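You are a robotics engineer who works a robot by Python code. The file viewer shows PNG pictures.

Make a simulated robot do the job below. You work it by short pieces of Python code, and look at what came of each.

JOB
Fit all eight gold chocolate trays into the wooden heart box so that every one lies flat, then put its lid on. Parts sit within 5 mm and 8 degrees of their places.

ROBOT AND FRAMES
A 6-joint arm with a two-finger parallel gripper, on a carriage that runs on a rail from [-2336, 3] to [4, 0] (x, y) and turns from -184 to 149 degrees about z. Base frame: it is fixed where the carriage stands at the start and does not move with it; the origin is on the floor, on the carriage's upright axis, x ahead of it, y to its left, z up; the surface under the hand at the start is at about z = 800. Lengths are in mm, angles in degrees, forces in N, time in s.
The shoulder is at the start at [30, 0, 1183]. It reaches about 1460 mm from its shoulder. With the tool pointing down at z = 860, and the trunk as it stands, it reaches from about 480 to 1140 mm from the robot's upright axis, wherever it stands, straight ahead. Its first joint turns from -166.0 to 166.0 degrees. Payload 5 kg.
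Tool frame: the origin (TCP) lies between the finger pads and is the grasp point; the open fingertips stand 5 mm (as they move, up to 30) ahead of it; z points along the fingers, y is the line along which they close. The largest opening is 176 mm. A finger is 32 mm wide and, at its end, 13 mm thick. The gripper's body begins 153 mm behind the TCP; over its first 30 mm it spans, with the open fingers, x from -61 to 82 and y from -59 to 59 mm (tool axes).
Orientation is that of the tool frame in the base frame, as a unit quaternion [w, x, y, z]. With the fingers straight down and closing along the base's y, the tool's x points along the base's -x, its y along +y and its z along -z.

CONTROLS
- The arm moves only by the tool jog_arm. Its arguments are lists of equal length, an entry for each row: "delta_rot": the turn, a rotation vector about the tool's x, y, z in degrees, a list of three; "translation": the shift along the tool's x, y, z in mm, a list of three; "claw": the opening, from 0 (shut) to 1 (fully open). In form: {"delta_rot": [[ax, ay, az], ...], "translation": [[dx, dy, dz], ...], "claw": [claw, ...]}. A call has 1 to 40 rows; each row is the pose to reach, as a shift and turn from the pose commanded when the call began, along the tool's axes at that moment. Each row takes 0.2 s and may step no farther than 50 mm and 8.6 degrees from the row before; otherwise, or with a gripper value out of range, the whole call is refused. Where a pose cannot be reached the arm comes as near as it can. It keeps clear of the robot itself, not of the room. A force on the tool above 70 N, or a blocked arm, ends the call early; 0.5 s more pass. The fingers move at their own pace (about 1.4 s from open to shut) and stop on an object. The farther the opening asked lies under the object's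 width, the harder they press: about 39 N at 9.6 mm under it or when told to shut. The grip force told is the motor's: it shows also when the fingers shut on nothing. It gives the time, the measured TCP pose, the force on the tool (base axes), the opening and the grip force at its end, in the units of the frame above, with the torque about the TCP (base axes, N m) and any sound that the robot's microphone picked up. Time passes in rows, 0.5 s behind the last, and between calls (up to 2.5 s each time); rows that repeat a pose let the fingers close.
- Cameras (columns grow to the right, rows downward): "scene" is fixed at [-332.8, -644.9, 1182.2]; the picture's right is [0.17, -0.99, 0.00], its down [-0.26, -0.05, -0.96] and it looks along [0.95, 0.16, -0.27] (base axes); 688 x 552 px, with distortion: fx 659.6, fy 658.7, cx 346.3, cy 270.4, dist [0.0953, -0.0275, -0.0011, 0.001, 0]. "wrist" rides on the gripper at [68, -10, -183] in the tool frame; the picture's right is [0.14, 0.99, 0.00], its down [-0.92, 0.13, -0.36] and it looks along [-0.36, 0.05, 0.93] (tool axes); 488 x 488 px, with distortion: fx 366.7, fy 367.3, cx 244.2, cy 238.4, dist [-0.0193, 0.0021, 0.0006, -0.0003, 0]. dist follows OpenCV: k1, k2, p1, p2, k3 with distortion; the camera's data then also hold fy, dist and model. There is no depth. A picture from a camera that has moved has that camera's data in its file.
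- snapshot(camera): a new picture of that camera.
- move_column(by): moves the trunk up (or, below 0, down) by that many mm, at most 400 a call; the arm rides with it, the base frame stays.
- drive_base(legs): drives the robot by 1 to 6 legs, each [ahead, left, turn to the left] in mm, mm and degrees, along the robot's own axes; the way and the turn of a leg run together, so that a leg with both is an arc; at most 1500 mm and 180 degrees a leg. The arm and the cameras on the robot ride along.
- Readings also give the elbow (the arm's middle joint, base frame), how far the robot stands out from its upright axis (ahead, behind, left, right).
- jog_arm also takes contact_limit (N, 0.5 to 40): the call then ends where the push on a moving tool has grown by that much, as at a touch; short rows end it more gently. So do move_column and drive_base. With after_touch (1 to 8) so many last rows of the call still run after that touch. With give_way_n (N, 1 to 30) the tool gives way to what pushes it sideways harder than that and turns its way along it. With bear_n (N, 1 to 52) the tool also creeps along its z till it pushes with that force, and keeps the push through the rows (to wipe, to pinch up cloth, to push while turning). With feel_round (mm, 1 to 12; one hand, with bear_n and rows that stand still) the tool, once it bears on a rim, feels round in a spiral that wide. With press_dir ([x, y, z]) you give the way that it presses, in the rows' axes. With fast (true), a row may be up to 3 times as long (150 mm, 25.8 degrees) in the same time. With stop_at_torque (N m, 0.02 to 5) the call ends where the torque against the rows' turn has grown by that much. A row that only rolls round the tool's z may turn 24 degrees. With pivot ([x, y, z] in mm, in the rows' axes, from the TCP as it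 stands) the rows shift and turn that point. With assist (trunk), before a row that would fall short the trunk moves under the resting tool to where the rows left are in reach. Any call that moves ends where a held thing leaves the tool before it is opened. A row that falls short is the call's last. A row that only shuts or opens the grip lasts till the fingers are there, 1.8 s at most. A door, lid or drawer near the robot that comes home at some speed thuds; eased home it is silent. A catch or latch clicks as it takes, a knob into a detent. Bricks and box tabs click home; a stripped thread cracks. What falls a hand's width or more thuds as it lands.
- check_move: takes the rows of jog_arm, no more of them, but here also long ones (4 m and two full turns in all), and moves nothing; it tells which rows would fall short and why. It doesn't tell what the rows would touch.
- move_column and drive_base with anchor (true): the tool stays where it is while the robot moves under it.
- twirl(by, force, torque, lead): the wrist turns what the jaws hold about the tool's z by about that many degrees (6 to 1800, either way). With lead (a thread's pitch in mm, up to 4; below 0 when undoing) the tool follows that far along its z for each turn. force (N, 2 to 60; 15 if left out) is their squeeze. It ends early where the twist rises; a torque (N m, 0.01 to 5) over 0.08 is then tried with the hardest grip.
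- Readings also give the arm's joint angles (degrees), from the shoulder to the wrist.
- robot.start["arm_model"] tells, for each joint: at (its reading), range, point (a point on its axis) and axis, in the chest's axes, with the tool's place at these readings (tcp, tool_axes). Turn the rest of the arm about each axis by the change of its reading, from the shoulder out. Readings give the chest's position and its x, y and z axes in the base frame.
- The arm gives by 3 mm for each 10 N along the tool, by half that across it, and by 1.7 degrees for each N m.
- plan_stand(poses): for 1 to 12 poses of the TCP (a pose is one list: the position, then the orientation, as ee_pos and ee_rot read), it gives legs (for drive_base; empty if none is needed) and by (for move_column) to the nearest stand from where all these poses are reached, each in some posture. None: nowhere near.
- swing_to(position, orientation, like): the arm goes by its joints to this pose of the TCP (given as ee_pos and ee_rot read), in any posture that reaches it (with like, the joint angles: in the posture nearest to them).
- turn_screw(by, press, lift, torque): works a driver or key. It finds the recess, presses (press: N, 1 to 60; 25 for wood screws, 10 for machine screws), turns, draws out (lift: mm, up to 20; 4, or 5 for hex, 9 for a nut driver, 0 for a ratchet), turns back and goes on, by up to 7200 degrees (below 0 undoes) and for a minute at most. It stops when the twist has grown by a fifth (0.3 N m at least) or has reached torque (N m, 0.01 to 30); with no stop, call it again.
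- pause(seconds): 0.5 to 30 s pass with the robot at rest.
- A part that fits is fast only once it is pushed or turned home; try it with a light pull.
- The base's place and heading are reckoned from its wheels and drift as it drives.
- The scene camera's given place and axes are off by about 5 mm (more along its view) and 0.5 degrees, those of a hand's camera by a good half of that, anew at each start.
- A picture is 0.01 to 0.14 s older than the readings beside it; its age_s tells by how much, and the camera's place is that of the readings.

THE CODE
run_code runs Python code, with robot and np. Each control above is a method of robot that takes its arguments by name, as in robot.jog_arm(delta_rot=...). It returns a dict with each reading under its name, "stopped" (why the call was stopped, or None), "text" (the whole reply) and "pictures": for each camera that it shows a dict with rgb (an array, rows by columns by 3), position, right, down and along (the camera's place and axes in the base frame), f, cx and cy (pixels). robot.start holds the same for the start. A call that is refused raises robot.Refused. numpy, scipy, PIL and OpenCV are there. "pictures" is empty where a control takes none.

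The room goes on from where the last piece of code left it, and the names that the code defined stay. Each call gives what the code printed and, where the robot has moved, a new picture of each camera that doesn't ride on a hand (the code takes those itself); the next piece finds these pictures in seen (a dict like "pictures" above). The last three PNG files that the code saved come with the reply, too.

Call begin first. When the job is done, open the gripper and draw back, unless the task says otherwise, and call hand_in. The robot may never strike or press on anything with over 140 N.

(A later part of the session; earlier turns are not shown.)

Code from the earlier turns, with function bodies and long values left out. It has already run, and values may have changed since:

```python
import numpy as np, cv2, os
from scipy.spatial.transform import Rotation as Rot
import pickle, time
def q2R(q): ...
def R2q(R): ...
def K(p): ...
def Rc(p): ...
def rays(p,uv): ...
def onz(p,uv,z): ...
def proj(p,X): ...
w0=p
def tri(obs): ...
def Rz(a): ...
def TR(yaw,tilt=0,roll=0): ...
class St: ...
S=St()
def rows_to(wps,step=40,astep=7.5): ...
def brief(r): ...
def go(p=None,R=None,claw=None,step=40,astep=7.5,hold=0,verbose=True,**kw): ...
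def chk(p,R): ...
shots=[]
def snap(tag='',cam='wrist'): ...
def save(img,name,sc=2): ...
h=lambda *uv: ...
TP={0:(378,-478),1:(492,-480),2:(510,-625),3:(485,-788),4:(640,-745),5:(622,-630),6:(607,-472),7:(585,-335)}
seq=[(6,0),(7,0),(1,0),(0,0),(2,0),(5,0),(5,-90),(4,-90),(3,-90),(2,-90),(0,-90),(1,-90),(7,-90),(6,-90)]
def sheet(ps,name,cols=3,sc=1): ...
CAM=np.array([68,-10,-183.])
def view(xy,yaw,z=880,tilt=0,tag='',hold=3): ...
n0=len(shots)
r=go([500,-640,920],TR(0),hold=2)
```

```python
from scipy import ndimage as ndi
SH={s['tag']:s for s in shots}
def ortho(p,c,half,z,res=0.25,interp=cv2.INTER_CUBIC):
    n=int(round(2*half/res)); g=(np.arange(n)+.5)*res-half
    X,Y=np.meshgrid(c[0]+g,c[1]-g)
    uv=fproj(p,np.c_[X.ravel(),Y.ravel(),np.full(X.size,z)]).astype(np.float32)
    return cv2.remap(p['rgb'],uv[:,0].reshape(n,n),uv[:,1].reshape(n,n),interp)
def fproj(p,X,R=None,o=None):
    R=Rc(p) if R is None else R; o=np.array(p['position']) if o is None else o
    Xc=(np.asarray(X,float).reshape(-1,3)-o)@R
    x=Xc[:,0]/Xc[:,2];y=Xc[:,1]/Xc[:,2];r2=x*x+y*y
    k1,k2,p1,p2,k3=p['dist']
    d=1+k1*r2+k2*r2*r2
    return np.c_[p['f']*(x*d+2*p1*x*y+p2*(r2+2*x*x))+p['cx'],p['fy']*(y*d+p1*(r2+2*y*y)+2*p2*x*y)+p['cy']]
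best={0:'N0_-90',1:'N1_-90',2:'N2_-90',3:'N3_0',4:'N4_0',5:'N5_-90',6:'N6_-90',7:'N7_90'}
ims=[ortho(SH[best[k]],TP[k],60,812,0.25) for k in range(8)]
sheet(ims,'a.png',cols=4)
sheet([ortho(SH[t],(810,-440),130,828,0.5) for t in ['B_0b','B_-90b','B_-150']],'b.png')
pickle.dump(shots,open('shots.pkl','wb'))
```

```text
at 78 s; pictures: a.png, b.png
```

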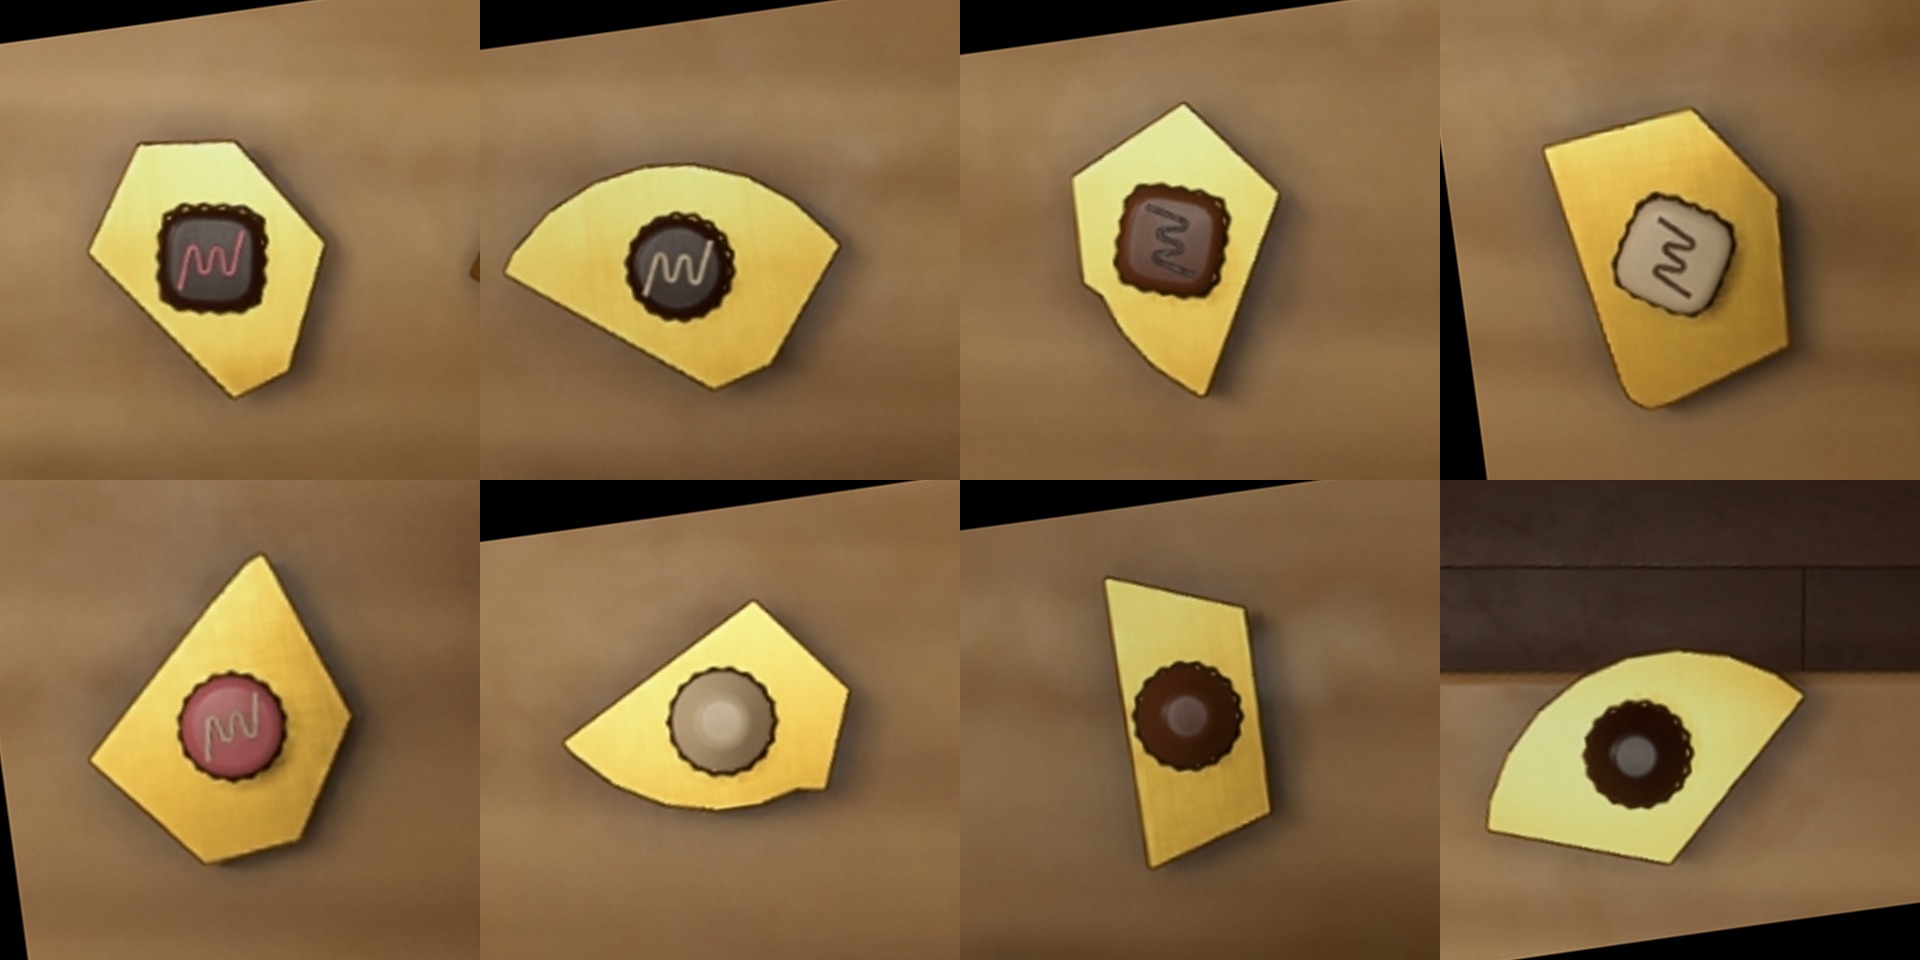

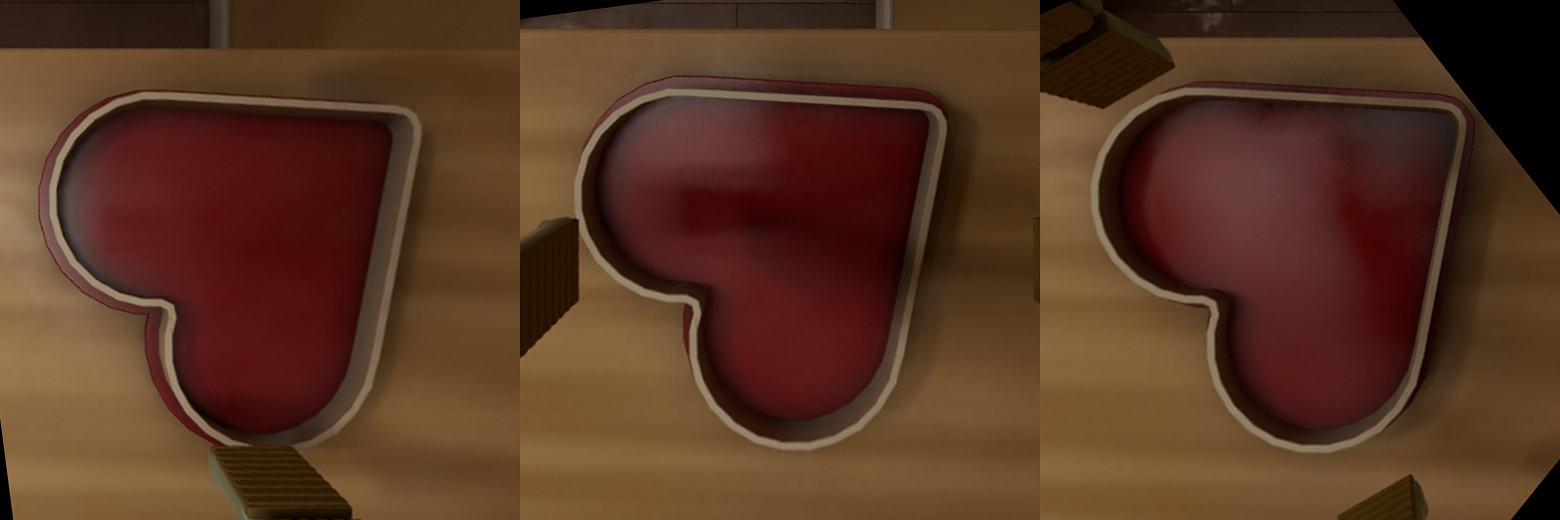

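```python
def crop(p,X,half=50,sc=6,interp=cv2.INTER_NEAREST):
    uv=fproj(p,X)[0]; u,v=int(uv[0]),int(uv[1])
    im=cv2.copyMakeBorder(p['rgb'],half*2,half*2,half*2,half*2,cv2.BORDER_CONSTANT)[v+half:v+3*half,u+half:u+3*half]
    return cv2.resize(im,None,fx=sc,fy=sc,interpolation=interp)
sheet([crop(SH[t],[*TP[6],812],65,5) for t in ['N6_-90','T6_0','T6_-90','N1_-90','T1_0','T7_-90']],'a.png')
p=SH['N6_-90']; print(p['rgb'][70,208:222]); 
save(np.hstack([crop(SH['B_0b'],[765,-462,828],40,8),crop(SH['B_-90b'],[885,-365,828],40,8)]),'b.png',1)
```

```text
[[114  90  66]
 [112  88  65]
 [111  86  64]
 [110  86  64]
 [108  84  60]
 [101  75  42]
 [105  79  27]
 [196 175 101]
 [211 195 108]
 [209 194 105]
 [207 193 105]
 [208 194 106]
 [205 191 103]
 [207 192 103]]
at 78 s; pictures: a.png, b.png
```

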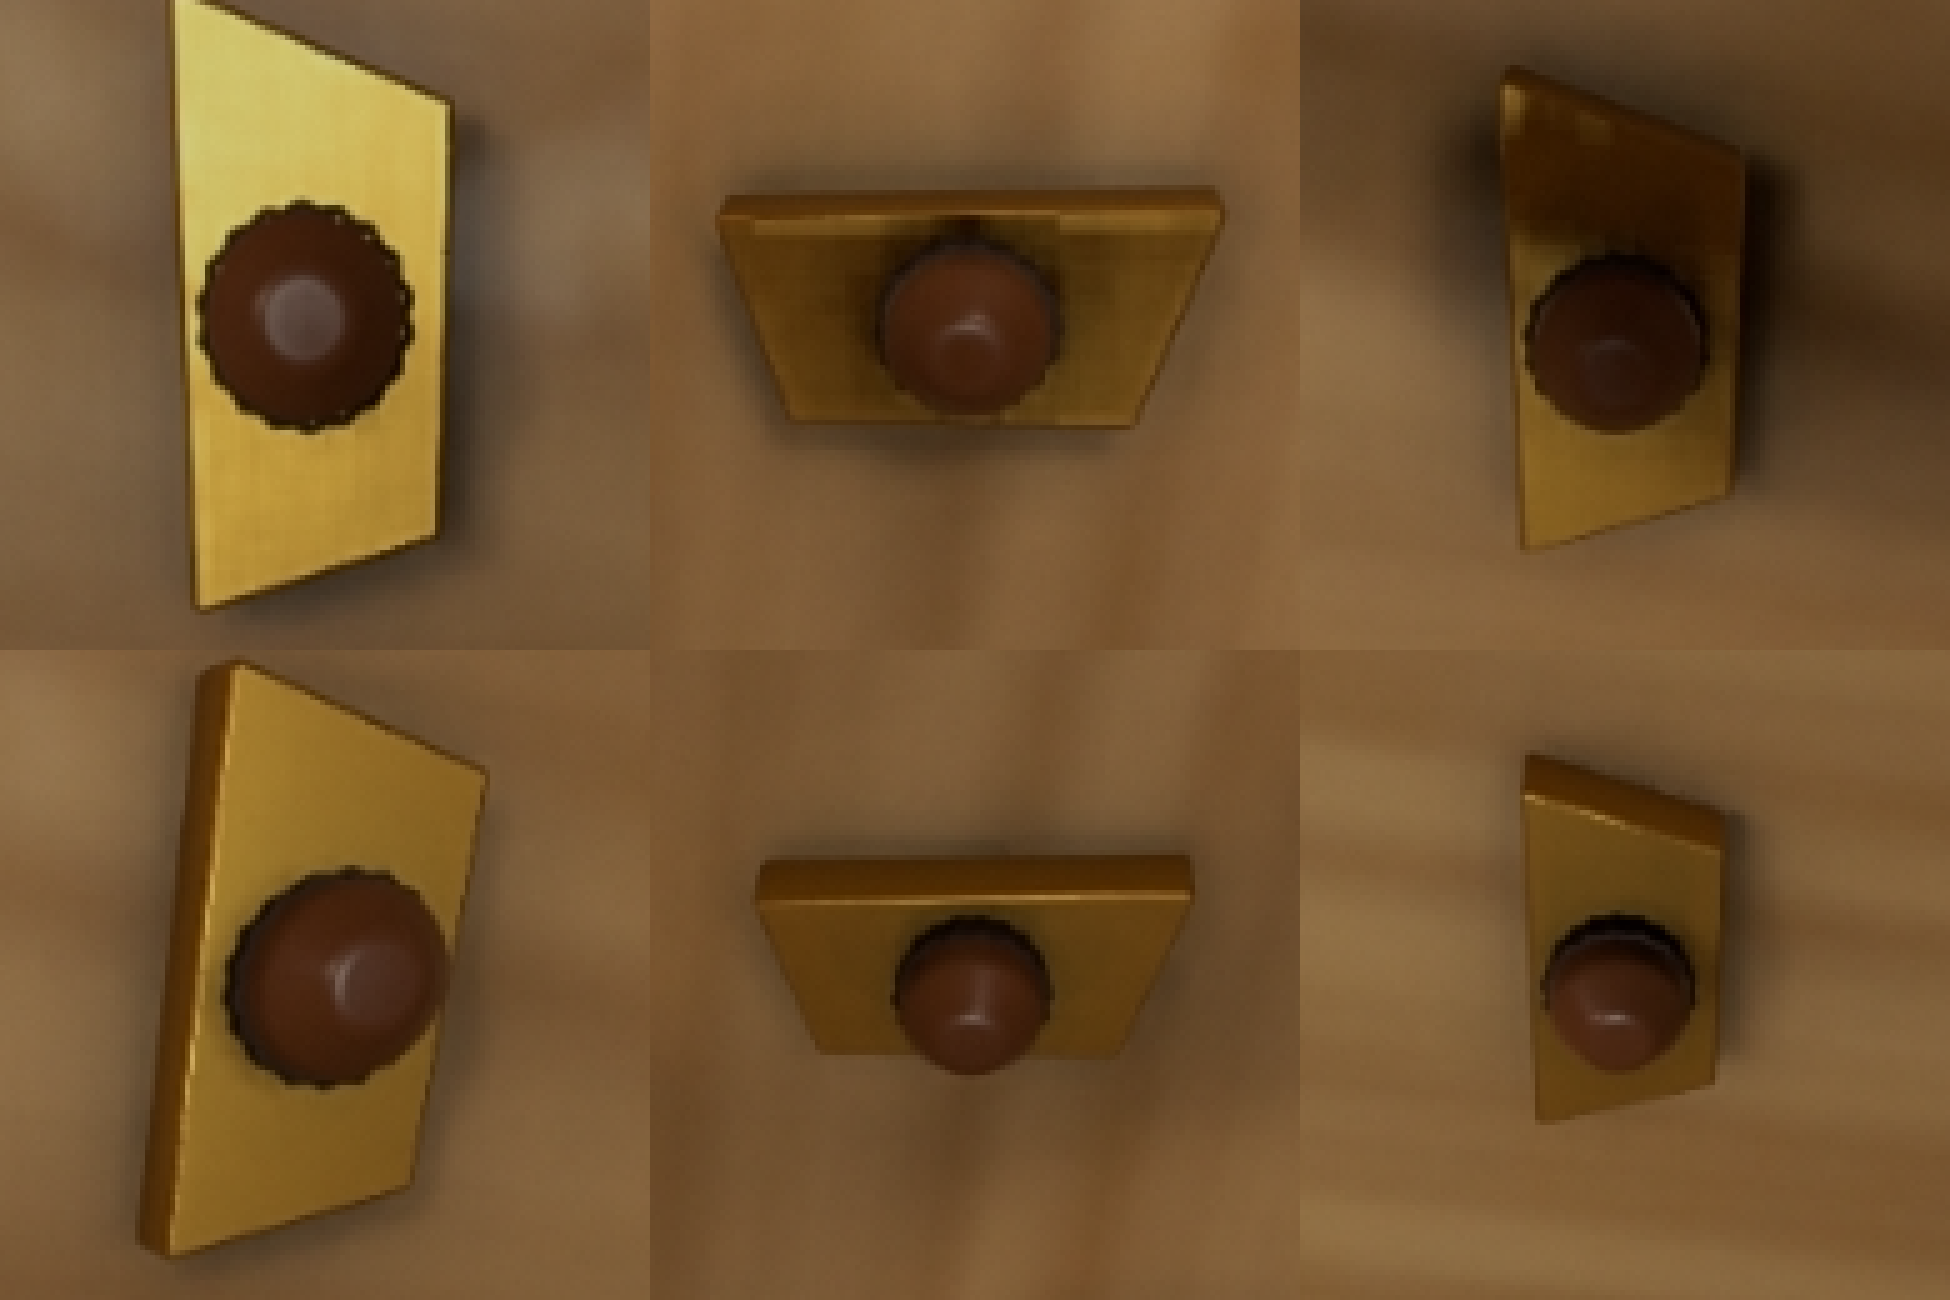

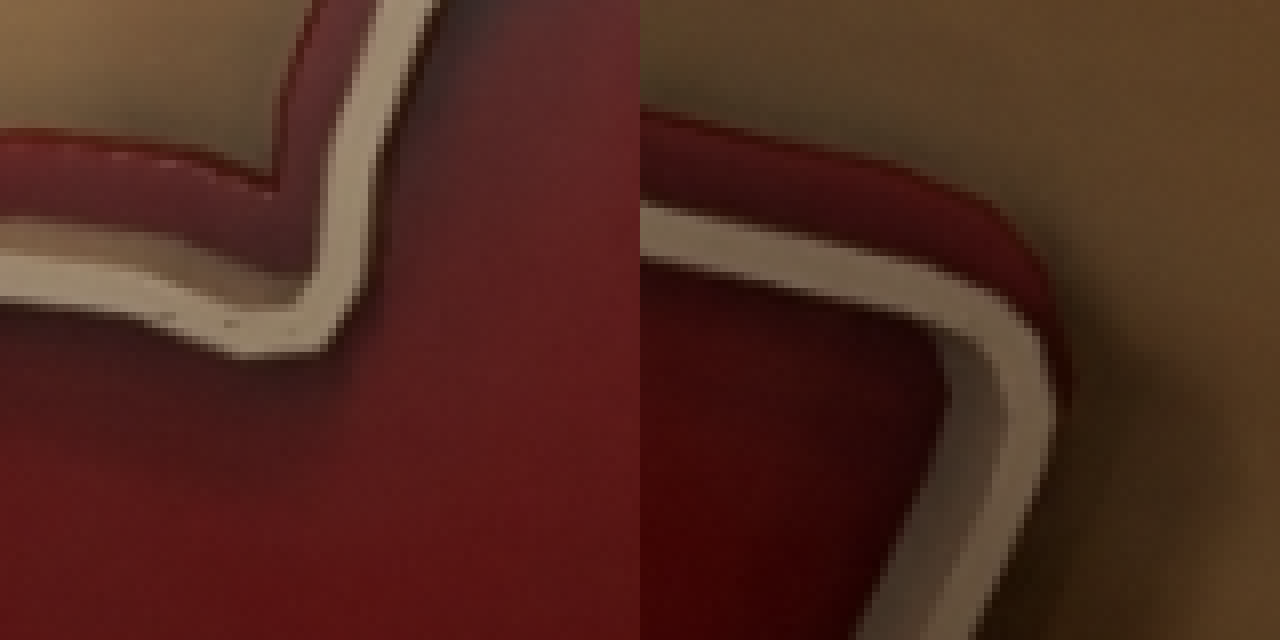

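```python
def ccw(P):
    P=np.array(P,float); A=np.sum(P[:,0]*np.roll(P[:,1],-1)-np.roll(P[:,0],-1)*P[:,1])/2
    return P if A>0 else P[::-1].copy()
def area(P): return abs(np.sum(P[:,0]*np.roll(P[:,1],-1)-np.roll(P[:,0],-1)*P[:,1])/2)
def px2w(uv,c,half,res): uv=np.array(uv,float); return np.c_[c[0]-half+(uv[:,0]+.5)*res,c[1]+half-(uv[:,1]+.5)*res]
def w2px(X,c,half,res): X=np.array(X,float); return np.c_[(X[:,0]-c[0]+half)/res-.5,(c[1]+half-X[:,1])/res-.5]
init={0:[(140,142),(236,140),(326,243),(291,372),(235,399),(88,252)],
1:[(503,272),(518,246),(550,211),(592,182),(646,165),(695,164),(751,177),(800,207),(841,245),(772,364),(714,391)],
2:[(1184,101),(1280,193),(1204,398),(1162,374),(1124,336),(1102,297),(1083,284),(1071,178)],
3:[(1542,149),(1692,107),(1779,197),(1790,346),(1656,409),(1636,406),(1622,392)],
4:[(263,551),(353,716),(302,840),(206,866),(89,760),(246,561)],
5:[(753,599),(850,691),(827,790),(801,791),(764,804),(716,812),(664,804),(614,781),(563,744)],
6:[(1104,575),(1248,607),(1272,812),(1149,869)],
7:[(1805,695),(1672,865),(1486,831),(1491,799),(1508,754),(1540,709),(1582,677),(1630,657),(1682,650),(1730,657),(1775,675)]}
POLY={k:ccw(px2w(np.array(v)-[480*(k%4),480*(k//4)],TP[k],60,.25)) for k,v in init.items()}
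# box rim from a top view
im=ortho(SH['B_-150'],(810,-440),130,828,0.25).astype(float)
m=((im[...,2]>55)&(im[...,1]>0.72*im[...,0])&(im[...,2]>0.55*im[...,0])).astype(np.uint8)
m=cv2.morphologyEx(m,cv2.MORPH_OPEN,np.ones((5,5)))
save(np.hstack([im.astype(np.uint8),np.dstack([m*255]*3)]),'a.png',0.9)
```

```text
at 78 s; pictures: a.png
```

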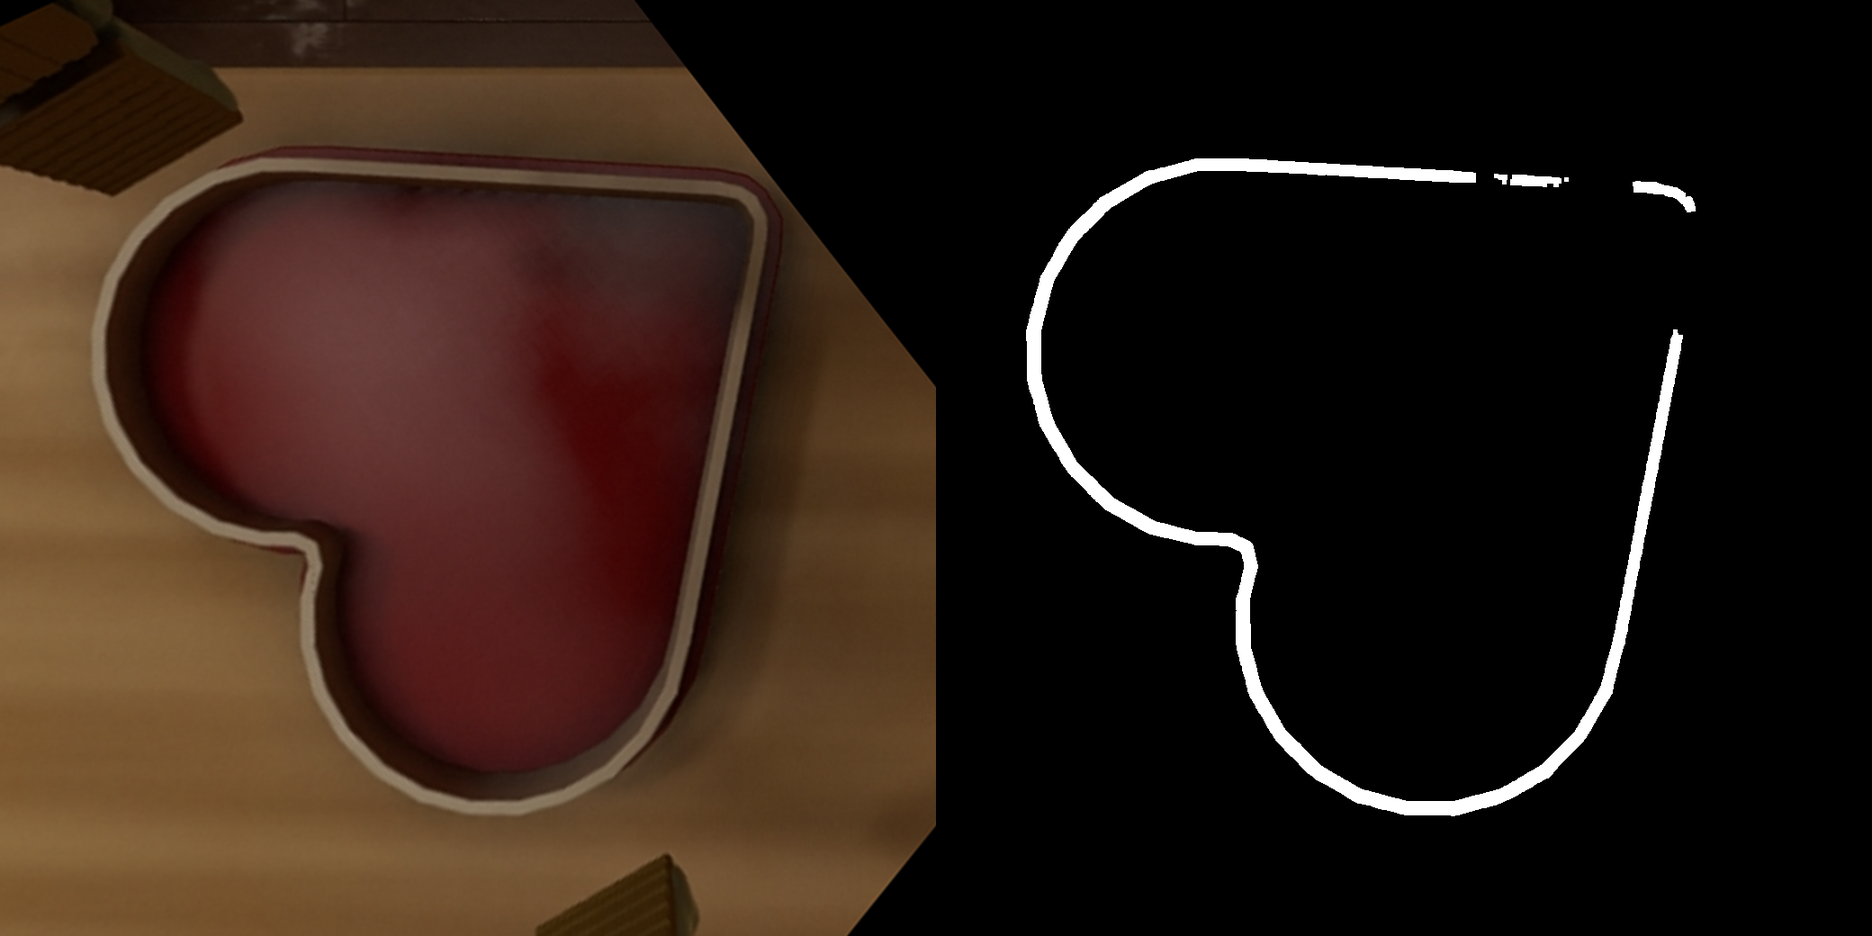

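```python
from scipy.optimize import least_squares
import scipy.sparse as sp
rim=[(1198,164),(1149,177),(1106,203),(1072,237),(1047,280),(1034,330),(1034,378),(1046,424),(1071,466),(1108,502),(1152,527),(1197,538),(1230,539),(1247,547),(1251,567),(1243,599),(1243,645),(1256,692),(1281,736),(1316,771),(1359,796),(1407,808),(1455,808),(1503,795),(1547,770),(1580,736),(1606,690),(1620,637),(1696,217),(1688,199),(1671,189),(1245,164)]
POLY['rim']=ccw(px2w((np.array(rim)-[936,0])/0.9,(810,-440),130,.25))
def feat(p):
    if 'F' not in p:
        im=p['rgb'].astype(np.float32)
        p['F']={'gold':((im[...,2]+4)/(0.5*im[...,0]+0.5*im[...,1]+8)).astype(np.float32),'lum':np.log(im[...,1]+im[...,2]+20).astype(np.float32),'G':(im[...,1]+im[...,2]).astype(np.float32),'R':im[...,0].copy(),'Gc':im[...,1].copy(),'B':im[...,2].copy()}
    return p['F']
# finger/body masks by opening
def occl(p):
    m=np.zeros((488,488),np.uint8)
    cv2.fillPoly(m,[np.array([(0,430),(488,470),(488,488),(0,488)])],1)
    if p['opening']>170:
        cv2.fillPoly(m,[np.array([(0,185),(70,172),(86,176),(86,244),(0,308)]),np.array([(408,219),(440,222),(488,248),(488,392),(388,280)])],1)
    elif p['opening']>80:
        cv2.fillPoly(m,[np.array([(0,260),(25,222),(85,190),(175,172),(175,250),(110,322),(50,445),(0,445)]),np.array([(320,196),(400,225),(470,280),(488,380),(488,480),(400,480),(360,335),(306,255)])],1)
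    m[:2]=1;m[:,:2]=1;m[:,-2:]=1
    return m
HE0=(CAM.copy(),None)
Rhe=np.array([[0.14,0.99,0.0],[-0.92,0.13,-0.36],[-0.36,0.05,0.93]]).T
# nominal hand-eye from the given camera data
Rhe=Rot.from_matrix([s['cmd_R'].T@Rc(s) for s in shots]).mean().as_matrix()
the=np.mean([s['cmd_R'].T@(s['position']-s['cmd_p']) for s in shots],axis=0); print(the,Rhe.round(4))
Rhe=Rc(w0); Rhe=q2R(robot.start['ee_rot']).T@Rhe; print(Rhe.round(4))
def edge_samples(P,ds=3.0,margin=1.2):
    out=[]
    for i in range(len(P)):
        a,b=P[i],P[(i+1)%len(P)];L=np.linalg.norm(b-a)
        if L<2.5: continue
        n=max(1,int((L-2*margin)/ds)); t=(b-a)/L
        for j in range(n):
            s_=margin+(L-2*margin)*(j+.5)/n
            out.append((i,*(a+t*s_),t[1],-t[0],min(ds,(L-2*margin)/n)))
    return np.array(out)
def profiles(p,R,o,E,z,rng,keys,dn=0.1,nt=5):
    s_=np.arange(-rng,rng+1e-6,dn); tt=np.linspace(-.4,.4,nt)
    n=E[:,3:5]; t=np.c_[-n[:,1],n[:,0]]
    XY=E[:,None,None,1:3]+n[:,None,None,:]*s_[None,None,:,None]+t[:,None,None,:]*(tt[None,:,None,None]*E[:,5,None,None,None])
    Z=np.broadcast_to(np.asarray(z,float).reshape(-1,1,1,1),XY.shape[:3]+(1,))
    uv=fproj(p,np.concatenate([XY,Z],-1).reshape(-1,3),R,o).astype(np.float32).reshape(-1,len(s_),2)
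    F=feat(p)
    if 'occ' not in p: p['occ']=occl(p)
    bad=cv2.remap(p['occ'],uv[...,0],uv[...,1],cv2.INTER_NEAREST,borderValue=1).reshape(len(E),nt,-1).max((1,2))>0
    out=[cv2.remap(F[k],uv[...,0],uv[...,1],cv2.INTER_CUBIC).reshape(len(E),nt,-1).mean(1) for k in keys]
    return s_,out,bad
def peak(s_,g):
    i=np.clip(g.argmax(1),1,g.shape[1]-2); r=np.arange(len(g)); a,b,c=g[r,i-1],g[r,i],g[r,i+1]
    d=np.clip(0.5*(a-c)/np.minimum(a-2*b+c,-1e-9),-1,1)
    return s_[i]+d*(s_[1]-s_[0]),b,(i>1)&(i<g.shape[1]-2)
def meas_tray(p,R,o,P,zt,zb,rng,thr=0.06):
    E=edge_samples(P); near=np.sum((o[:2]-E[:,1:3])*E[:,3:5],1)>0
    z=np.where(near,zb,zt)
    uvc=fproj(p,[[*P.mean(0),zt]],R,o)[0]
    if not(-60<uvc[0]<548 and -60<uvc[1]<500) or ((np.array([*P.mean(0),zt])-o)@R[:,2])<50: return None
    s_,(f,),bad=profiles(p,R,o,E,z,rng+1,['gold'])
    g=ndi.gaussian_filter1d(f,3,axis=1,order=1)*10
    d,v,ok=peak(s_[10:-10],g[:,10:-10]); ok&=~bad&(v>thr)
    X=np.c_[E[:,1:3]+E[:,3:5]*d[:,None],z]
    return dict(e=E[ok,0].astype(int),uv=fproj(p,X,R,o)[ok],near=near[ok],d=d[ok],n=E[ok,3:5],xy=E[ok,1:3],N=(~bad).sum())
def meas_rim(p,R,o,P,z,w,rng):
    E=edge_samples(P,4.0)
    if ((np.c_[P,np.full(len(P),z)]-o)@R[:,2]).min()<60: return None
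    uv=fproj(p,np.c_[E[:,1:3],np.full(len(E),z)],R,o); ins=(uv>0).all(1)&(uv<488).all(1)
    if ins.sum()<8: return None
    E=E[ins]
    s_,(f,),bad=profiles(p,R,o,E,np.full(len(E),z),rng+w/2+1,['G'])
    g=ndi.gaussian_filter1d(f,3,axis=1,order=1)*10/ndi.maximum_filter1d(f,30,axis=1); k=int(round(w/2/0.1))
    sc=np.sqrt(np.maximum(g[:,:-2*k],0)*np.maximum(-g[:,2*k:],0))
    c,v,ok=peak(s_[k:-k][10:-10],sc[:,10:-10]); ok&=~bad&(v>0.08)
    res=[]
    for sg in(-1,1):
        gg=np.where(np.abs(s_[None]-(c+sg*w/2)[:,None])<0.9,-sg*g,-1); d,v,o2=peak(s_,gg)
        X=np.c_[E[:,1:3]+E[:,3:5]*d[:,None],np.full(len(E),z)]; m=ok&o2&(np.abs(d-c-sg*w/2)<0.75)
        res.append((E[m,0].astype(int),fproj(p,X,R,o)[m],np.full(m.sum(),sg),(d-sg*w/2)[m],E[m,3:5],E[m,1:3]))
    return dict(zip(['e','uv','side','d','n','xy'],[np.concatenate(x) for x in zip(*res)]))
def nrm(p,uv): return np.c_[cv2.undistortPoints(np.array(uv,float).reshape(-1,1,2),K(p),np.array(p['dist'],float)).reshape(-1,2),np.ones(len(uv))]
BA=St(); BA.V=list(shots); BA.keys=list(range(8))+['rim']; BA.P={k:POLY[k].copy() for k in BA.keys}
BA.he=np.zeros(6); BA.dv=np.zeros((len(BA.V),6)); BA.z=np.array([810.,801.,826.,4.0])
def campose(p,he=None,dv=np.zeros(6)):
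    he=BA.he if he is None else he
    Rt=Rot.from_rotvec(np.radians(dv[3:])).as_matrix()@p['cmd_R']; pt=p['cmd_p']+dv[:3]
    return Rt@Rot.from_rotvec(np.radians(he[3:])).as_matrix()@Rhe, pt+Rt@(CAM+he[:3])
def ba_iter(rng,fs,sigp=1.0,siga=0.2,nfev=8):
    V=BA.V; off={};c=0
    for k in BA.keys: off[k]=c;c+=len(BA.P[k])
    nV=c; rows=[]
    for i,p in enumerate(V):
        R,o=campose(p,BA.he,BA.dv[i])
        for k in BA.keys:
            P=BA.P[k]
            m=meas_rim(p,R,o,P,BA.z[2],BA.z[3],rng) if k=='rim' else meas_tray(p,R,o,P,BA.z[0],BA.z[1],rng)
            if m is None or len(m['e'])<6: continue
            zi=np.full(len(m['e']),2) if k=='rim' else m['near'].astype(int)
            rows.append(np.c_[np.full(len(zi),i),off[k]+m['e'],off[k]+(m['e']+1)%len(P),zi,m.get('side',0*zi),nrm(p,m['uv'])])
    D=np.vstack(rows); vi,ia,ib,zi=[D[:,j].astype(int) for j in range(4)]; side=D[:,4]; ray=D[:,5:8]
    P0=np.vstack([BA.P[k] for k in BA.keys]); x0=np.r_[BA.he,BA.z,BA.dv.ravel(),P0.ravel()]; a1=10+6*len(V)
    cR=np.array([p['cmd_R'] for p in V]); cp=np.array([p['cmd_p'] for p in V])
    def data(x):
        he=x[:6];z=x[6:10];dv=x[10:a1].reshape(-1,6);P=x[a1:].reshape(-1,2)
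        Rt=Rot.from_rotvec(np.radians(dv[:,3:])).as_matrix()@cR; o=cp+dv[:,:3]+Rt@(CAM+he[:3]); R=Rt@(Rot.from_rotvec(np.radians(he[3:])).as_matrix()@Rhe)
        d=np.einsum('nij,nj->ni',R[vi],ray); t=(z[zi]-o[vi,2])/d[:,2]; X=o[vi,:2]+d[:,:2]*t[:,None]
        e=P[ib]-P[ia]; e/=np.linalg.norm(e,axis=1)[:,None]
        return (((X-P[ia])*np.c_[e[:,1],-e[:,0]]).sum(1)-side*z[3]/2)/(t/367)
    x=x0.copy()
    pw=np.r_[[1/3]*3,[1/0.4]*3,[0.01]*4,np.tile([1/sigp]*3+[1/siga]*3,len(V)),[1/1.0]*(2*nV)]; xp=np.r_[np.zeros(6),BA.z,np.zeros(6*len(V)),P0.ravel()]
    N=len(D); ar=np.arange(N)
    for it in range(nfev):
        r=data(x); I=[];J=[];W=[]
        def add(idx,cols):
            xx=x.copy(); xx[idx]+=1e-4; I.append(ar);J.append(cols);W.append((data(xx)-r)/1e-4)
        for j in range(10): add([j],np.full(N,j))
        for j in range(6): add(10+6*np.arange(len(V))+j,10+6*vi+j)
        # vertices: analytic
        he=x[:6];P=x[a1:].reshape(-1,2); dv=x[10:a1].reshape(-1,6); z=x[6:10]
        Rt=Rot.from_rotvec(np.radians(dv[:,3:])).as_matrix()@cR; o=cp+dv[:,:3]+Rt@(CAM+he[:3]); R=Rt@(Rot.from_rotvec(np.radians(he[3:])).as_matrix()@Rhe)
        d=np.einsum('nij,nj->ni',R[vi],ray); t=(z[zi]-o[vi,2])/d[:,2]; X=o[vi,:2]+d[:,:2]*t[:,None]
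        e=P[ib]-P[ia];L=np.linalg.norm(e,axis=1); e/=L[:,None]; n=np.c_[e[:,1],-e[:,0]]; f=((X-P[ia])*e).sum(1)/L
        for j in range(2):
            I+=[ar,ar];J+=[a1+2*ia+j,a1+2*ib+j];W+=[-(1-f)*n[:,j]/(t/367),-f*n[:,j]/(t/367)]
        A=sp.csr_matrix((np.concatenate(W),(np.concatenate(I),np.concatenate(J))),shape=(N,len(x)))
        w=1/(1+(r/fs)**2)/max(fs,0.5)**2
        H=(A.T@sp.diags(w)@A).toarray()+np.diag(pw**2); g=A.T@(w*r)+pw**2*(x-xp)
        x=x-np.linalg.solve(H,g)
    r=data(x); BA.he=x[:6];BA.z=x[6:10];BA.dv=x[10:a1].reshape(-1,6);P=x[a1:].reshape(-1,2)
    for k in BA.keys: BA.P[k]=P[off[k]:off[k]+len(BA.P[k])].copy()
    BA.r=r;BA.vi=vi;BA.zi=zi;BA.cov=np.linalg.inv(H)
    print(N,'mad px',np.median(np.abs(r)).round(3),'out',(np.abs(r)>1).mean().round(3),'he',BA.he.round(2),'z',BA.z.round(2))
for rng,fs in [(5,3),(4,2),(3,1.5),(2,1),(1.5,.6),(1.2,.4),(1.2,.4)]: ba_iter(rng,fs)
print(np.sqrt(np.diag(BA.cov))[:10].round(2))
for i,p in enumerate(BA.V): print(p['tag'],BA.dv[i].round(2),(p['ee_pos']-p['cmd_p']).round(1),(BA.vi==i).sum(),np.median(np.abs(BA.r[BA.vi==i])).round(2))
```

```text
[  67.87918492   -9.60419273 -182.11248543] [[ 0.1399 -0.9231 -0.3583]
 [ 0.9902  0.1308  0.0495]
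 [ 0.0011 -0.3617  0.9323]]
[[ 1.374e-01 -9.227e-01 -3.602e-01]
 [ 9.905e-01  1.281e-01  4.960e-02]
 [ 3.000e-04 -3.636e-01  9.316e-01]]
code12:69: RuntimeWarning: divide by zero encountered in divide
  g=ndi.gaussian_filter1d(f,3,axis=1,order=1)*10/ndi.maximum_filter1d(f,30,axis=1); k=int(round(w/2/0.1))
code12:69: RuntimeWarning: invalid value encountered in divide
  g=ndi.gaussian_filter1d(f,3,axis=1,order=1)*10/ndi.maximum_filter1d(f,30,axis=1); k=int(round(w/2/0.1))
8699 mad px 0.255 out 0.077 he [ 0.45  1.    2.31  0.08 -0.16 -0.06] z [811.15 801.08 825.51   3.86]
9142 mad px 0.176 out 0.032 he [ 0.15  0.95  2.52  0.09 -0.11 -0.09] z [811.15 801.   825.26   3.86]
9259 mad px 0.157 out 0.026 he [ 0.14  0.91  2.55  0.09 -0.11 -0.1 ] z [811.04 800.95 825.22   3.86]
9313 mad px 0.141 out 0.022 he [ 0.17  0.91  2.5   0.09 -0.12 -0.11] z [811.05 801.01 825.29   3.86]
9337 mad px 0.127 out 0.017 he [ 0.22  0.89  2.32  0.09 -0.13 -0.11] z [811.26 801.25 825.55   3.85]
9279 mad px 0.121 out 0.012 he [ 0.24  0.86  2.3   0.09 -0.13 -0.12] z [811.29 801.3  825.59   3.85]
9310 mad px 0.12 out 0.012 he [ 0.24  0.84  2.33  0.09 -0.13 -0.12] z [811.26 801.27 825.56   3.85]
[0.21 0.21 2.38 0.04 0.04 0.04 2.39 2.39 2.39 0.02]
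ov1 [-1.14  1.95 -0.3  -0.16  0.05  0.03] [1.1 1.  0.3] 467 0.18
ov2 [ 0.21  3.04 -1.37 -0.11  0.15 -0.03] [ 0.3  2.9 -1.1] 407 0.12
T6_0 [-0.61 -0.46  0.17 -0.12 -0.1   0.02] [-0.9 -0.6  1.1] 270 0.11
T7_0 [-0.32 -1.54  2.9  -0.28  0.    0.07] [-0.3 -2.1  3.6] 186 0.11
T1_0 [ 0.75 -1.53  0.47  0.25 -0.41  0.04] [-0.2 -1.2  0.4] 262 0.11
T0_0 [-2.03 -1.5  -0.5  -0.16 -0.25  0.02] [-2.4 -1.6 -0.3] 248 0.1
T2_0 [ 0.22  0.84 -0.47  0.37  0.33 -0.07] [-1.7  1.2 -0.7] 305 0.12
T5_0 [ 0.05 -2.82 -0.29 -0.21  0.17 -0.04] [-0.7 -2.2 -0.3] 261 0.15
T5_-90 [ 0.   -0.1   0.87 -0.05  0.14 -0.  ] [-1.5 -0.6  1.5] 230 0.17
T4_-90 [ 1.14  1.1   3.32 -0.05  0.32  0.1 ] [0.6 1.6 3.5] 169 0.16
T3_-90 [-0.08  0.66  2.93  0.05 -0.7   0.18] [-0.2  0.7  3.1] 130 0.2
T2_-90 [-1.21  0.09  2.13 -0.7   0.03  0.11] [-1.6  0.   2.6] 294 0.12
T0_-90 [ 0.65 -0.88  1.38 -0.17 -0.    0.09] [-0.3 -1.5  1.1] 170 0.09
T1_-90 [ 0.85 -0.98 -2.01 -0.11  0.76  0.22] [-0.5 -0.9 -1.6] 267 0.13
T7_-90 [ 0.91 -0.53  0.51 -0.27  0.19  0.06] [ 0.4 -0.1  1. ] 250 0.11
T6_-90 [ 0.49  2.19 -0.69  0.59  0.09  0.01] [-0.2  2.6 -1.6] 257 0.15
N6_-90 [ 0.47  0.47 -1.32  0.23 -0.02  0.04] [ 0.2  0.8 -2.2] 314 0.13
N7_-90 [ 0.82  0.76 -3.   -0.11  0.01  0.07] [ 0.2  0.  -3.5] 265 0.13
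N1_-90 [ 1.54  1.18  1.76  0.26 -0.24 -0.01] [1.7 1.2 1.9] 361 0.12
N0_-90 [-1.69  1.87 -0.56  0.07 -0.32  0.03] [-3.   2.6  0.1] 216 0.14
N2_-90 [ 1.16  0.03 -1.06  0.   -0.09 -0.03] [ 1.1 -0.9 -1.2] 217 0.13
N5_-90 [ 2.16 -1.76  3.3   0.    0.33  0.01] [ 1.7 -1.7  3.9] 192 0.14
N4_90 [ 0.31 -1.3   0.39  0.11  0.28 -0.02] [ 0.2 -0.8  0.5] 353 0.16
N3_90 [-0.33  2.27 -0.98  0.09 -0.1   0.04] [-0.4  2.3 -0.7] 283 0.13
N2_90 [ 1.26 -0.88  1.43 -0.06  0.03  0.01] [ 1.9 -0.8  0.2] 294 0.12
N5_90 [ 2.07  1.56 -0.07  0.13  0.38  0.  ] [2.1 1.5 1.2] 316 0.13
N6_90 [ 1.33  2.21 -2.54 -0.25  0.08  0.05] [ 1.2  1.  -3.4] 179 0.11
N7_90 [ 0.51  0.49 -0.42  0.04 -0.04  0.11] [ 0.9  0.5 -0.3] 54 0.07
N1_90 [-1.32  4.09 -4.8  -0.04 -0.02 -0.01] [-1.5  3.8 -4.3] 219 0.14
N0_90 [-0.73  0.61  0.56 -0.06 -0.18 -0.05] [-1.   0.6  0.5] 105 0.1
N3_0 [-2.36 -3.15 -1.41  0.15  0.01 -0.14] [-2.8 -3.6 -2.1] 179 0.1
N3_-45 [ 0.69  0.08 -0.83  0.06 -0.15 -0.18] [ 0.5 -0.5 -0.3] 112 0.09
N4_-45 [ 2.02  1.14 -1.37  0.09 -0.07 -0.27] [ 1.7  0.7 -0.4] 87 0.14
N4_0 [ 0.64 -0.31  0.18  0.26  0.01 -0.16] [ 1.4 -0.4  1.3] 119 0.1
B_0a [-2.73 -0.22  0.12  0.05  0.08 -0.06] [-3.4 -0.2  0.4] 208 0.07
B_0b [-1.49 -1.45 -0.33  0.08 -0.14 -0.08] [-1.3 -1.6 -0.3] 216 0.09
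B_-90a [ 0.14  0.05  0.08  0.24  0.24 -0.05] [-0.4  0.8 -1.8] 266 0.1
B_-90b [-0.24 -2.36  0.53 -0.08  0.07  0.06] [-0.9 -1.8 -0.6] 247 0.09
B_-150 [-0.05 -0.57  1.27  0.08 -0.13 -0.11] [-0.1 -0.5  0.5] 335 0.09
at 78 s; pictures: none, as the robot has not moved
```

```python
import warnings; warnings.filterwarnings('ignore')
def setprior(p):
    # prior pose = mean of the reading and the camera's given pose
    if 'cmd_p0' in p: return
    p['cmd_p0']=p['cmd_p'];p['cmd_R0']=p['cmd_R']
    Rt=Rc(p)@Rhe.T; pt=np.array(p['position'])-Rt@np.array([67.8,-9.6,-182.4])
    p['ee2']=pt; p['R2']=Rt
    p['cmd_p']=p['ee_pos'].copy(); p['cmd_R']=Rot.from_matrix([Rt,p['ee_R']]).mean().as_matrix()
for i,p in enumerate(BA.V):
    pt=p['cmd_p']+BA.dv[i,:3]; Rt=Rot.from_rotvec(np.radians(BA.dv[i,3:])).as_matrix()@p['cmd_R']
    setprior(p); BA.dv[i]=np.r_[pt-p['cmd_p'],np.degrees(Rot.from_matrix(Rt@p['cmd_R'].T).as_rotvec())]
for _ in range(3): ba_iter(1.2,.4,0.6,0.15)
print('resid vs reading',BA.dv.std(0).round(2))
print('resid vs cam pose',np.std([p['cmd_p']+BA.dv[i,:3]-p['ee2'] for i,p in enumerate(BA.V)],axis=0).round(2))
print('rot vs R2',np.std([np.degrees(Rot.from_matrix(Rot.from_rotvec(np.radians(BA.dv[i,3:])).as_matrix()@p['cmd_R']@p['R2'].T).as_rotvec()) for i,p in enumerate(BA.V)],axis=0).round(2))
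print('rot vs eeR',np.std([np.degrees(Rot.from_matrix(Rot.from_rotvec(np.radians(BA.dv[i,3:])).as_matrix()@p['cmd_R']@p['ee_R'].T).as_rotvec()) for i,p in enumerate(BA.V)],axis=0).round(2))
def offset(P,d):
    e=np.roll(P,-1,0)-P; e/=np.linalg.norm(e,axis=1)[:,None]; n=np.c_[e[:,1],-e[:,0]]; n0=np.roll(n,1,0)
    return P+d*(n+n0)/(1+(n*n0).sum(1))[:,None]
INNER=offset(BA.P['rim'],-BA.z[3]/2)
def desc(P):
    e=np.roll(P,-1,0)-P; L=np.linalg.norm(e,axis=1); a=np.degrees(np.arctan2(e[:,1],e[:,0])); ang=180-((a-np.roll(a,1)+180)%360-180)
    return ' '.join(f'v{i}<{ang[i]:.0f}> {L[i]:.1f}' for i in range(len(P)))
for k in range(8): print(k,round(area(BA.P[k])),desc(BA.P[k]))
print('box',area(INNER),sum(area(BA.P[k]) for k in range(8)),desc(INNER))
try:
    import shapely; print(shapely.__version__)
except Exception as e: print(e)
try:
    import matplotlib; print(matplotlib.__version__)
except Exception as e: print(e)
```

```text
9309 mad px 0.122 out 0.012 he [ 0.43  1.07  5.55  0.03 -0.21 -0.01] z [808.04 798.05 822.32   3.85]
9293 mad px 0.122 out 0.012 he [ 0.46  1.04  5.67  0.03 -0.21 -0.02] z [807.87 797.88 822.16   3.85]
9302 mad px 0.121 out 0.011 he [ 0.48  1.03  5.73  0.03 -0.21 -0.02] z [807.8  797.81 822.08   3.85]
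resid vs reading [0.49 0.47 0.59 0.1  0.11 0.06]
resid vs cam pose [0.61 0.85 0.75]
rot vs R2 [0.11 0.12 0.08]
rot vs eeR [0.12 0.12 0.07]
0 2554 v0<110> 52.5 v1<109> 16.2 v2<132> 34.0 v3<122> 34.7 v4<130> 25.1 v5<117> 30.7
1 3081 v0<127> 16.2 v1<144> 35.3 v2<103> 16.5 v3<165> 13.0 v4<165> 14.0 v5<165> 12.1 v6<166> 13.0 v7<164> 14.0 v8<165> 11.9 v9<170> 8.3 v10<87> 61.3
2 2452 v0<117> 27.5 v1<129> 5.6 v2<209> 9.8 v3<166> 12.5 v4<165> 15.7 v5<78> 55.8 v6<113> 34.1 v7<103> 34.6
3 3253 v0<158> 5.4 v1<140> 5.5 v2<146> 37.4 v3<110> 38.2 v4<140> 31.2 v5<120> 39.7 v6<86> 64.7
4 3001 v0<159> 62.6 v1<93> 40.1 v2<124> 24.6 v3<127> 34.4 v4<128> 47.4 v5<88> 6.7
5 2387 v0<75> 16.9 v1<163> 14.8 v2<165> 12.8 v3<166> 12.2 v4<165> 10.0 v5<213> 6.6 v6<94> 27.1 v7<120> 33.7 v8<100> 61.4
6 2207 v0<74> 35.0 v1<108> 52.4 v2<110> 37.8 v3<69> 75.9
7 2878 v0<155> 14.6 v1<164> 13.0 v2<166> 12.9 v3<164> 12.8 v4<165> 13.5 v5<165> 14.1 v6<164> 13.5 v7<160> 7.3 v8<99> 47.3 v9<118> 54.5 v10<98> 7.9
box 22596.447606304777 21813.013537887615 v0<165> 13.3 v1<165> 13.9 v2<165> 12.8 v3<165> 13.1 v4<164> 14.1 v5<165> 13.3 v6<165> 12.5 v7<166> 13.1 v8<164> 14.4 v9<165> 13.2 v10<166> 12.9 v11<164> 9.6 v12<219> 5.9 v13<208> 6.0 v14<222> 9.5 v15<163> 13.7 v16<166> 12.9 v17<165> 12.9 v18<165> 13.8 v19<165> 13.1 v20<165> 13.1 v21<165> 13.5 v22<165> 13.4 v23<165> 13.1 v24<165> 13.1 v25<165> 14.1 v26<165> 14.9 v27<176> 117.5 v28<132> 6.0 v29<168> 3.8 v30<143> 117.8 v31<177> 13.7
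No module named 'shapely'
No module named 'matplotlib'
at 78 s; pictures: none, as the robot has not moved
```

```python
# pin the height gauge so that the table is at about z=800
dz=800.3-BA.z[1]; BA.z[:3]+=dz; BA.he[2]-=dz; print(BA.z,BA.he)
def R2(a): a=np.radians(a); return np.array([[np.cos(a),-np.sin(a)],[np.sin(a),np.cos(a)]])
def centroid(P):
    x,y=P.T; x1,y1=np.roll(P,-1,0).T; c=x*y1-x1*y; return np.array([((x+x1)*c).sum(),((y+y1)*c).sum()])/(3*c.sum())
C0={k:centroid(BA.P[k]) for k in range(8)}; LOC={k:BA.P[k]-C0[k] for k in range(8)}
def place(k,q): return LOC[k]@R2(q[2]).T+np.array(q[:2])
pairs=[(0,0,6,1),(0,1,1,0),(0,2,5,7),(0,3,2,7),(0,4,4,2),(0,5,3,4),(6,0,1,1),(6,2,3,3),(1,10,5,8),(5,6,2,0),(2,5,7,9),(2,6,4,3),(4,4,7,8),(4,1,3,5)]
def edge(P,i): return P[i],P[(i+1)%len(P)]
def sdist(X,P):
    # signed distance, positive outside
    a=P;b=np.roll(P,-1,0);e=b-a; d=X[:,None]-a[None]; t=np.clip((d*e).sum(2)/(e*e).sum(1),0,1)
    D=np.linalg.norm(d-t[...,None]*e,axis=2).min(1)
    c=((a[:,1]>X[:,None,1])!=(b[:,1]>X[:,None,1]))&(X[:,None,0]<a[:,0]+(X[:,None,1]-a[:,1])*e[:,0]/np.where(e[:,1]==0,1e-12,e[:,1]))
    return np.where(c.sum(1)%2==1,-D,D)
Q={0:np.array([0,0,0.])}
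for a,i,b,j in pairs+[(2,5,7,9)]:
    if a in Q and b not in Q:
        A0,A1=edge(place(a,Q[a]),i);B0,B1=edge(LOC[b],j)
        th=np.degrees(np.arctan2(*(A0-A1)[::-1])-np.arctan2(*(B1-B0)[::-1]))
        Q[b]=np.r_[(A0+A1)/2-R2(th)@(B0+B1)/2,th]
wall={1:range(2,10),2:range(1,5),3:[6,0,1,2],4:[0,5],5:range(0,6),6:[3],7:[10,0,1,2,3,4,5,6,7]}
def epts(P,i,n=None):
    a,b=edge(P,i);L=np.linalg.norm(b-a); n=n or max(2,int(L/6)); return a+(b-a)*((np.arange(n)+.5)/n)[:,None]
def gaps(Qs,inner):
    W={k:place(k,Qs[k]) for k in range(8)}; gi=[];gw=[]
    for a,i,b,j in pairs:
        A0,A1=edge(W[a],i); t=(A1-A0)/np.linalg.norm(A1-A0); gi.append((epts(W[b],j,5)-A0)@np.array([t[1],-t[0]]))
    for k,es in wall.items(): gw.append(-sdist(np.vstack([epts(W[k],i) for i in es]),inner))
    return gi,gw
# coarse: rigid placement of the assembled heart
tip=place(3,Q[3])[1]; notch=(place(2,Q[2])[1]+place(5,Q[5])[6])/2; Tb=INNER[29]; Nb=INNER[13]
th=np.degrees(np.arctan2(*(Tb-Nb)[::-1])-np.arctan2(*(tip-notch)[::-1])); t=(Tb+Nb)/2-R2(th)@(tip+notch)/2
Q={k:np.r_[R2(th)@Q[k][:2]+t,Q[k][2]+th] for k in range(8)}
def f(x):
    gi,gw=gaps(x[:24].reshape(8,3),INNER); return np.r_[np.concatenate(gi)-x[24],np.concatenate(gw)-x[25]]
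sol=least_squares(f,np.r_[np.concatenate([Q[k] for k in range(8)]),.7,.7],loss='soft_l1',f_scale=0.2)
Q={k:sol.x[3*k:3*k+3].copy() for k in range(8)}
for k in Q: Q[k][2]=(Q[k][2]+180)%360-180
print(sol.x[24:],np.std(sol.fun)); gi,gw=gaps(Q,INNER)
for pr,g in zip(pairs,gi): print(pr,g.round(2))
for k,g in zip(wall,gw): print(k,g.round(1))
for k in Q: print(k,C0[k].round(1),Q[k].round(1))
def draw(im,P,c,half,res,col=(0,255,0),th=1):
    cv2.polylines(im,[np.round(w2px(P,c,half,res)*16).astype(np.int32)],True,col,th,cv2.LINE_AA,4)
im=np.full((1100,1100,3),255,np.uint8); cB=(800,-440)
draw(im,INNER,cB,110,.2,(200,0,0))
for k in range(8):
    draw(im,place(k,Q[k]),cB,110,.2,(0,0,0)); cv2.putText(im,str(k),tuple(w2px([Q[k][:2]],cB,110,.2)[0].astype(int).tolist()),0,1,(0,0,255),2)
save(im,'a.png',1)
```

```text
[810.28910503 800.3        824.57802025   3.8500327 ] [ 0.47760653  1.02996679  3.23459759  0.02921025 -0.2091419  -0.01926095]
[0.71284068 0.68606704] 0.1135106508049449
(0, 0, 6, 1) [0.61 0.6  0.6  0.59 0.58]
(0, 1, 1, 0) [0.66 0.69 0.71 0.73 0.76]
(0, 2, 5, 7) [0.71 0.72 0.72 0.73 0.73]
(0, 3, 2, 7) [0.71 0.68 0.66 0.63 0.6 ]
(0, 4, 4, 2) [0.75 0.7  0.64 0.59 0.54]
(0, 5, 3, 4) [0.8  0.78 0.76 0.75 0.73]
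(6, 0, 1, 1) [0.73 0.74 0.75 0.76 0.77]
(6, 2, 3, 3) [0.73 0.74 0.75 0.76 0.77]
(1, 10, 5, 8) [0.72 0.74 0.75 0.77 0.79]
(5, 6, 2, 0) [0.74 0.76 0.79 0.81 0.84]
(2, 5, 7, 9) [0.66 0.68 0.69 0.71 0.72]
(2, 6, 4, 3) [0.79 0.77 0.75 0.73 0.71]
(4, 4, 7, 8) [0.78 0.71 0.65 0.59 0.53]
(4, 1, 3, 5) [0.75 0.73 0.71 0.7  0.68]
1 [0.7 0.8 0.7 0.7 0.7 0.7 0.6 0.6 0.7 0.7 0.7 0.7 0.7 0.8 0.9 0.5]
2 [0.9 0.4 0.5 0.7 0.6 0.6 0.7 0.7]
3 [0.7 0.7 0.7 0.7 0.7 0.7 0.7 0.7 0.7 0.8 1.3 0.7 0.4 0.8 1.  0.9 0.8 0.7
 0.6 0.5]
4 [0.3 0.6 0.8 0.8 0.8 0.7 0.7 0.7 0.6 0.6 0.8 0.6]
5 [0.9 0.7 0.7 0.8 0.7 0.7 0.6 0.6 0.7 0.6 0.6 0.9]
6 [0.6 0.6 0.6 0.7 0.7 0.7 0.7 0.7 0.7 0.7 0.7 0.7]
7 [1.3 0.6 0.6 0.5 0.7 0.6 0.7 0.5 0.6 0.5 0.8 0.8 0.9 0.8 0.6 0.6 0.5 0.7]
0 [ 371.1 -484.7] [ 804.2 -418.3 -140.1]
1 [ 482.4 -487.6] [ 742.8 -390.6   42.9]
2 [ 502.5 -627.3] [ 792.6 -469.8  -42.3]
3 [ 483.6 -791.7] [ 860.2 -398.6  150.8]
4 [ 639.1 -745.5] [ 847.7 -463.3 -152.8]
5 [ 622.1 -631.5] [ 750.7 -434.9  -22.8]
6 [ 605.  -473.1] [ 805.7 -377.5 -102.3]
7 [ 573.  -341.8] [ 817.1 -509.4  156. ]
at 78 s; pictures: a.png
```

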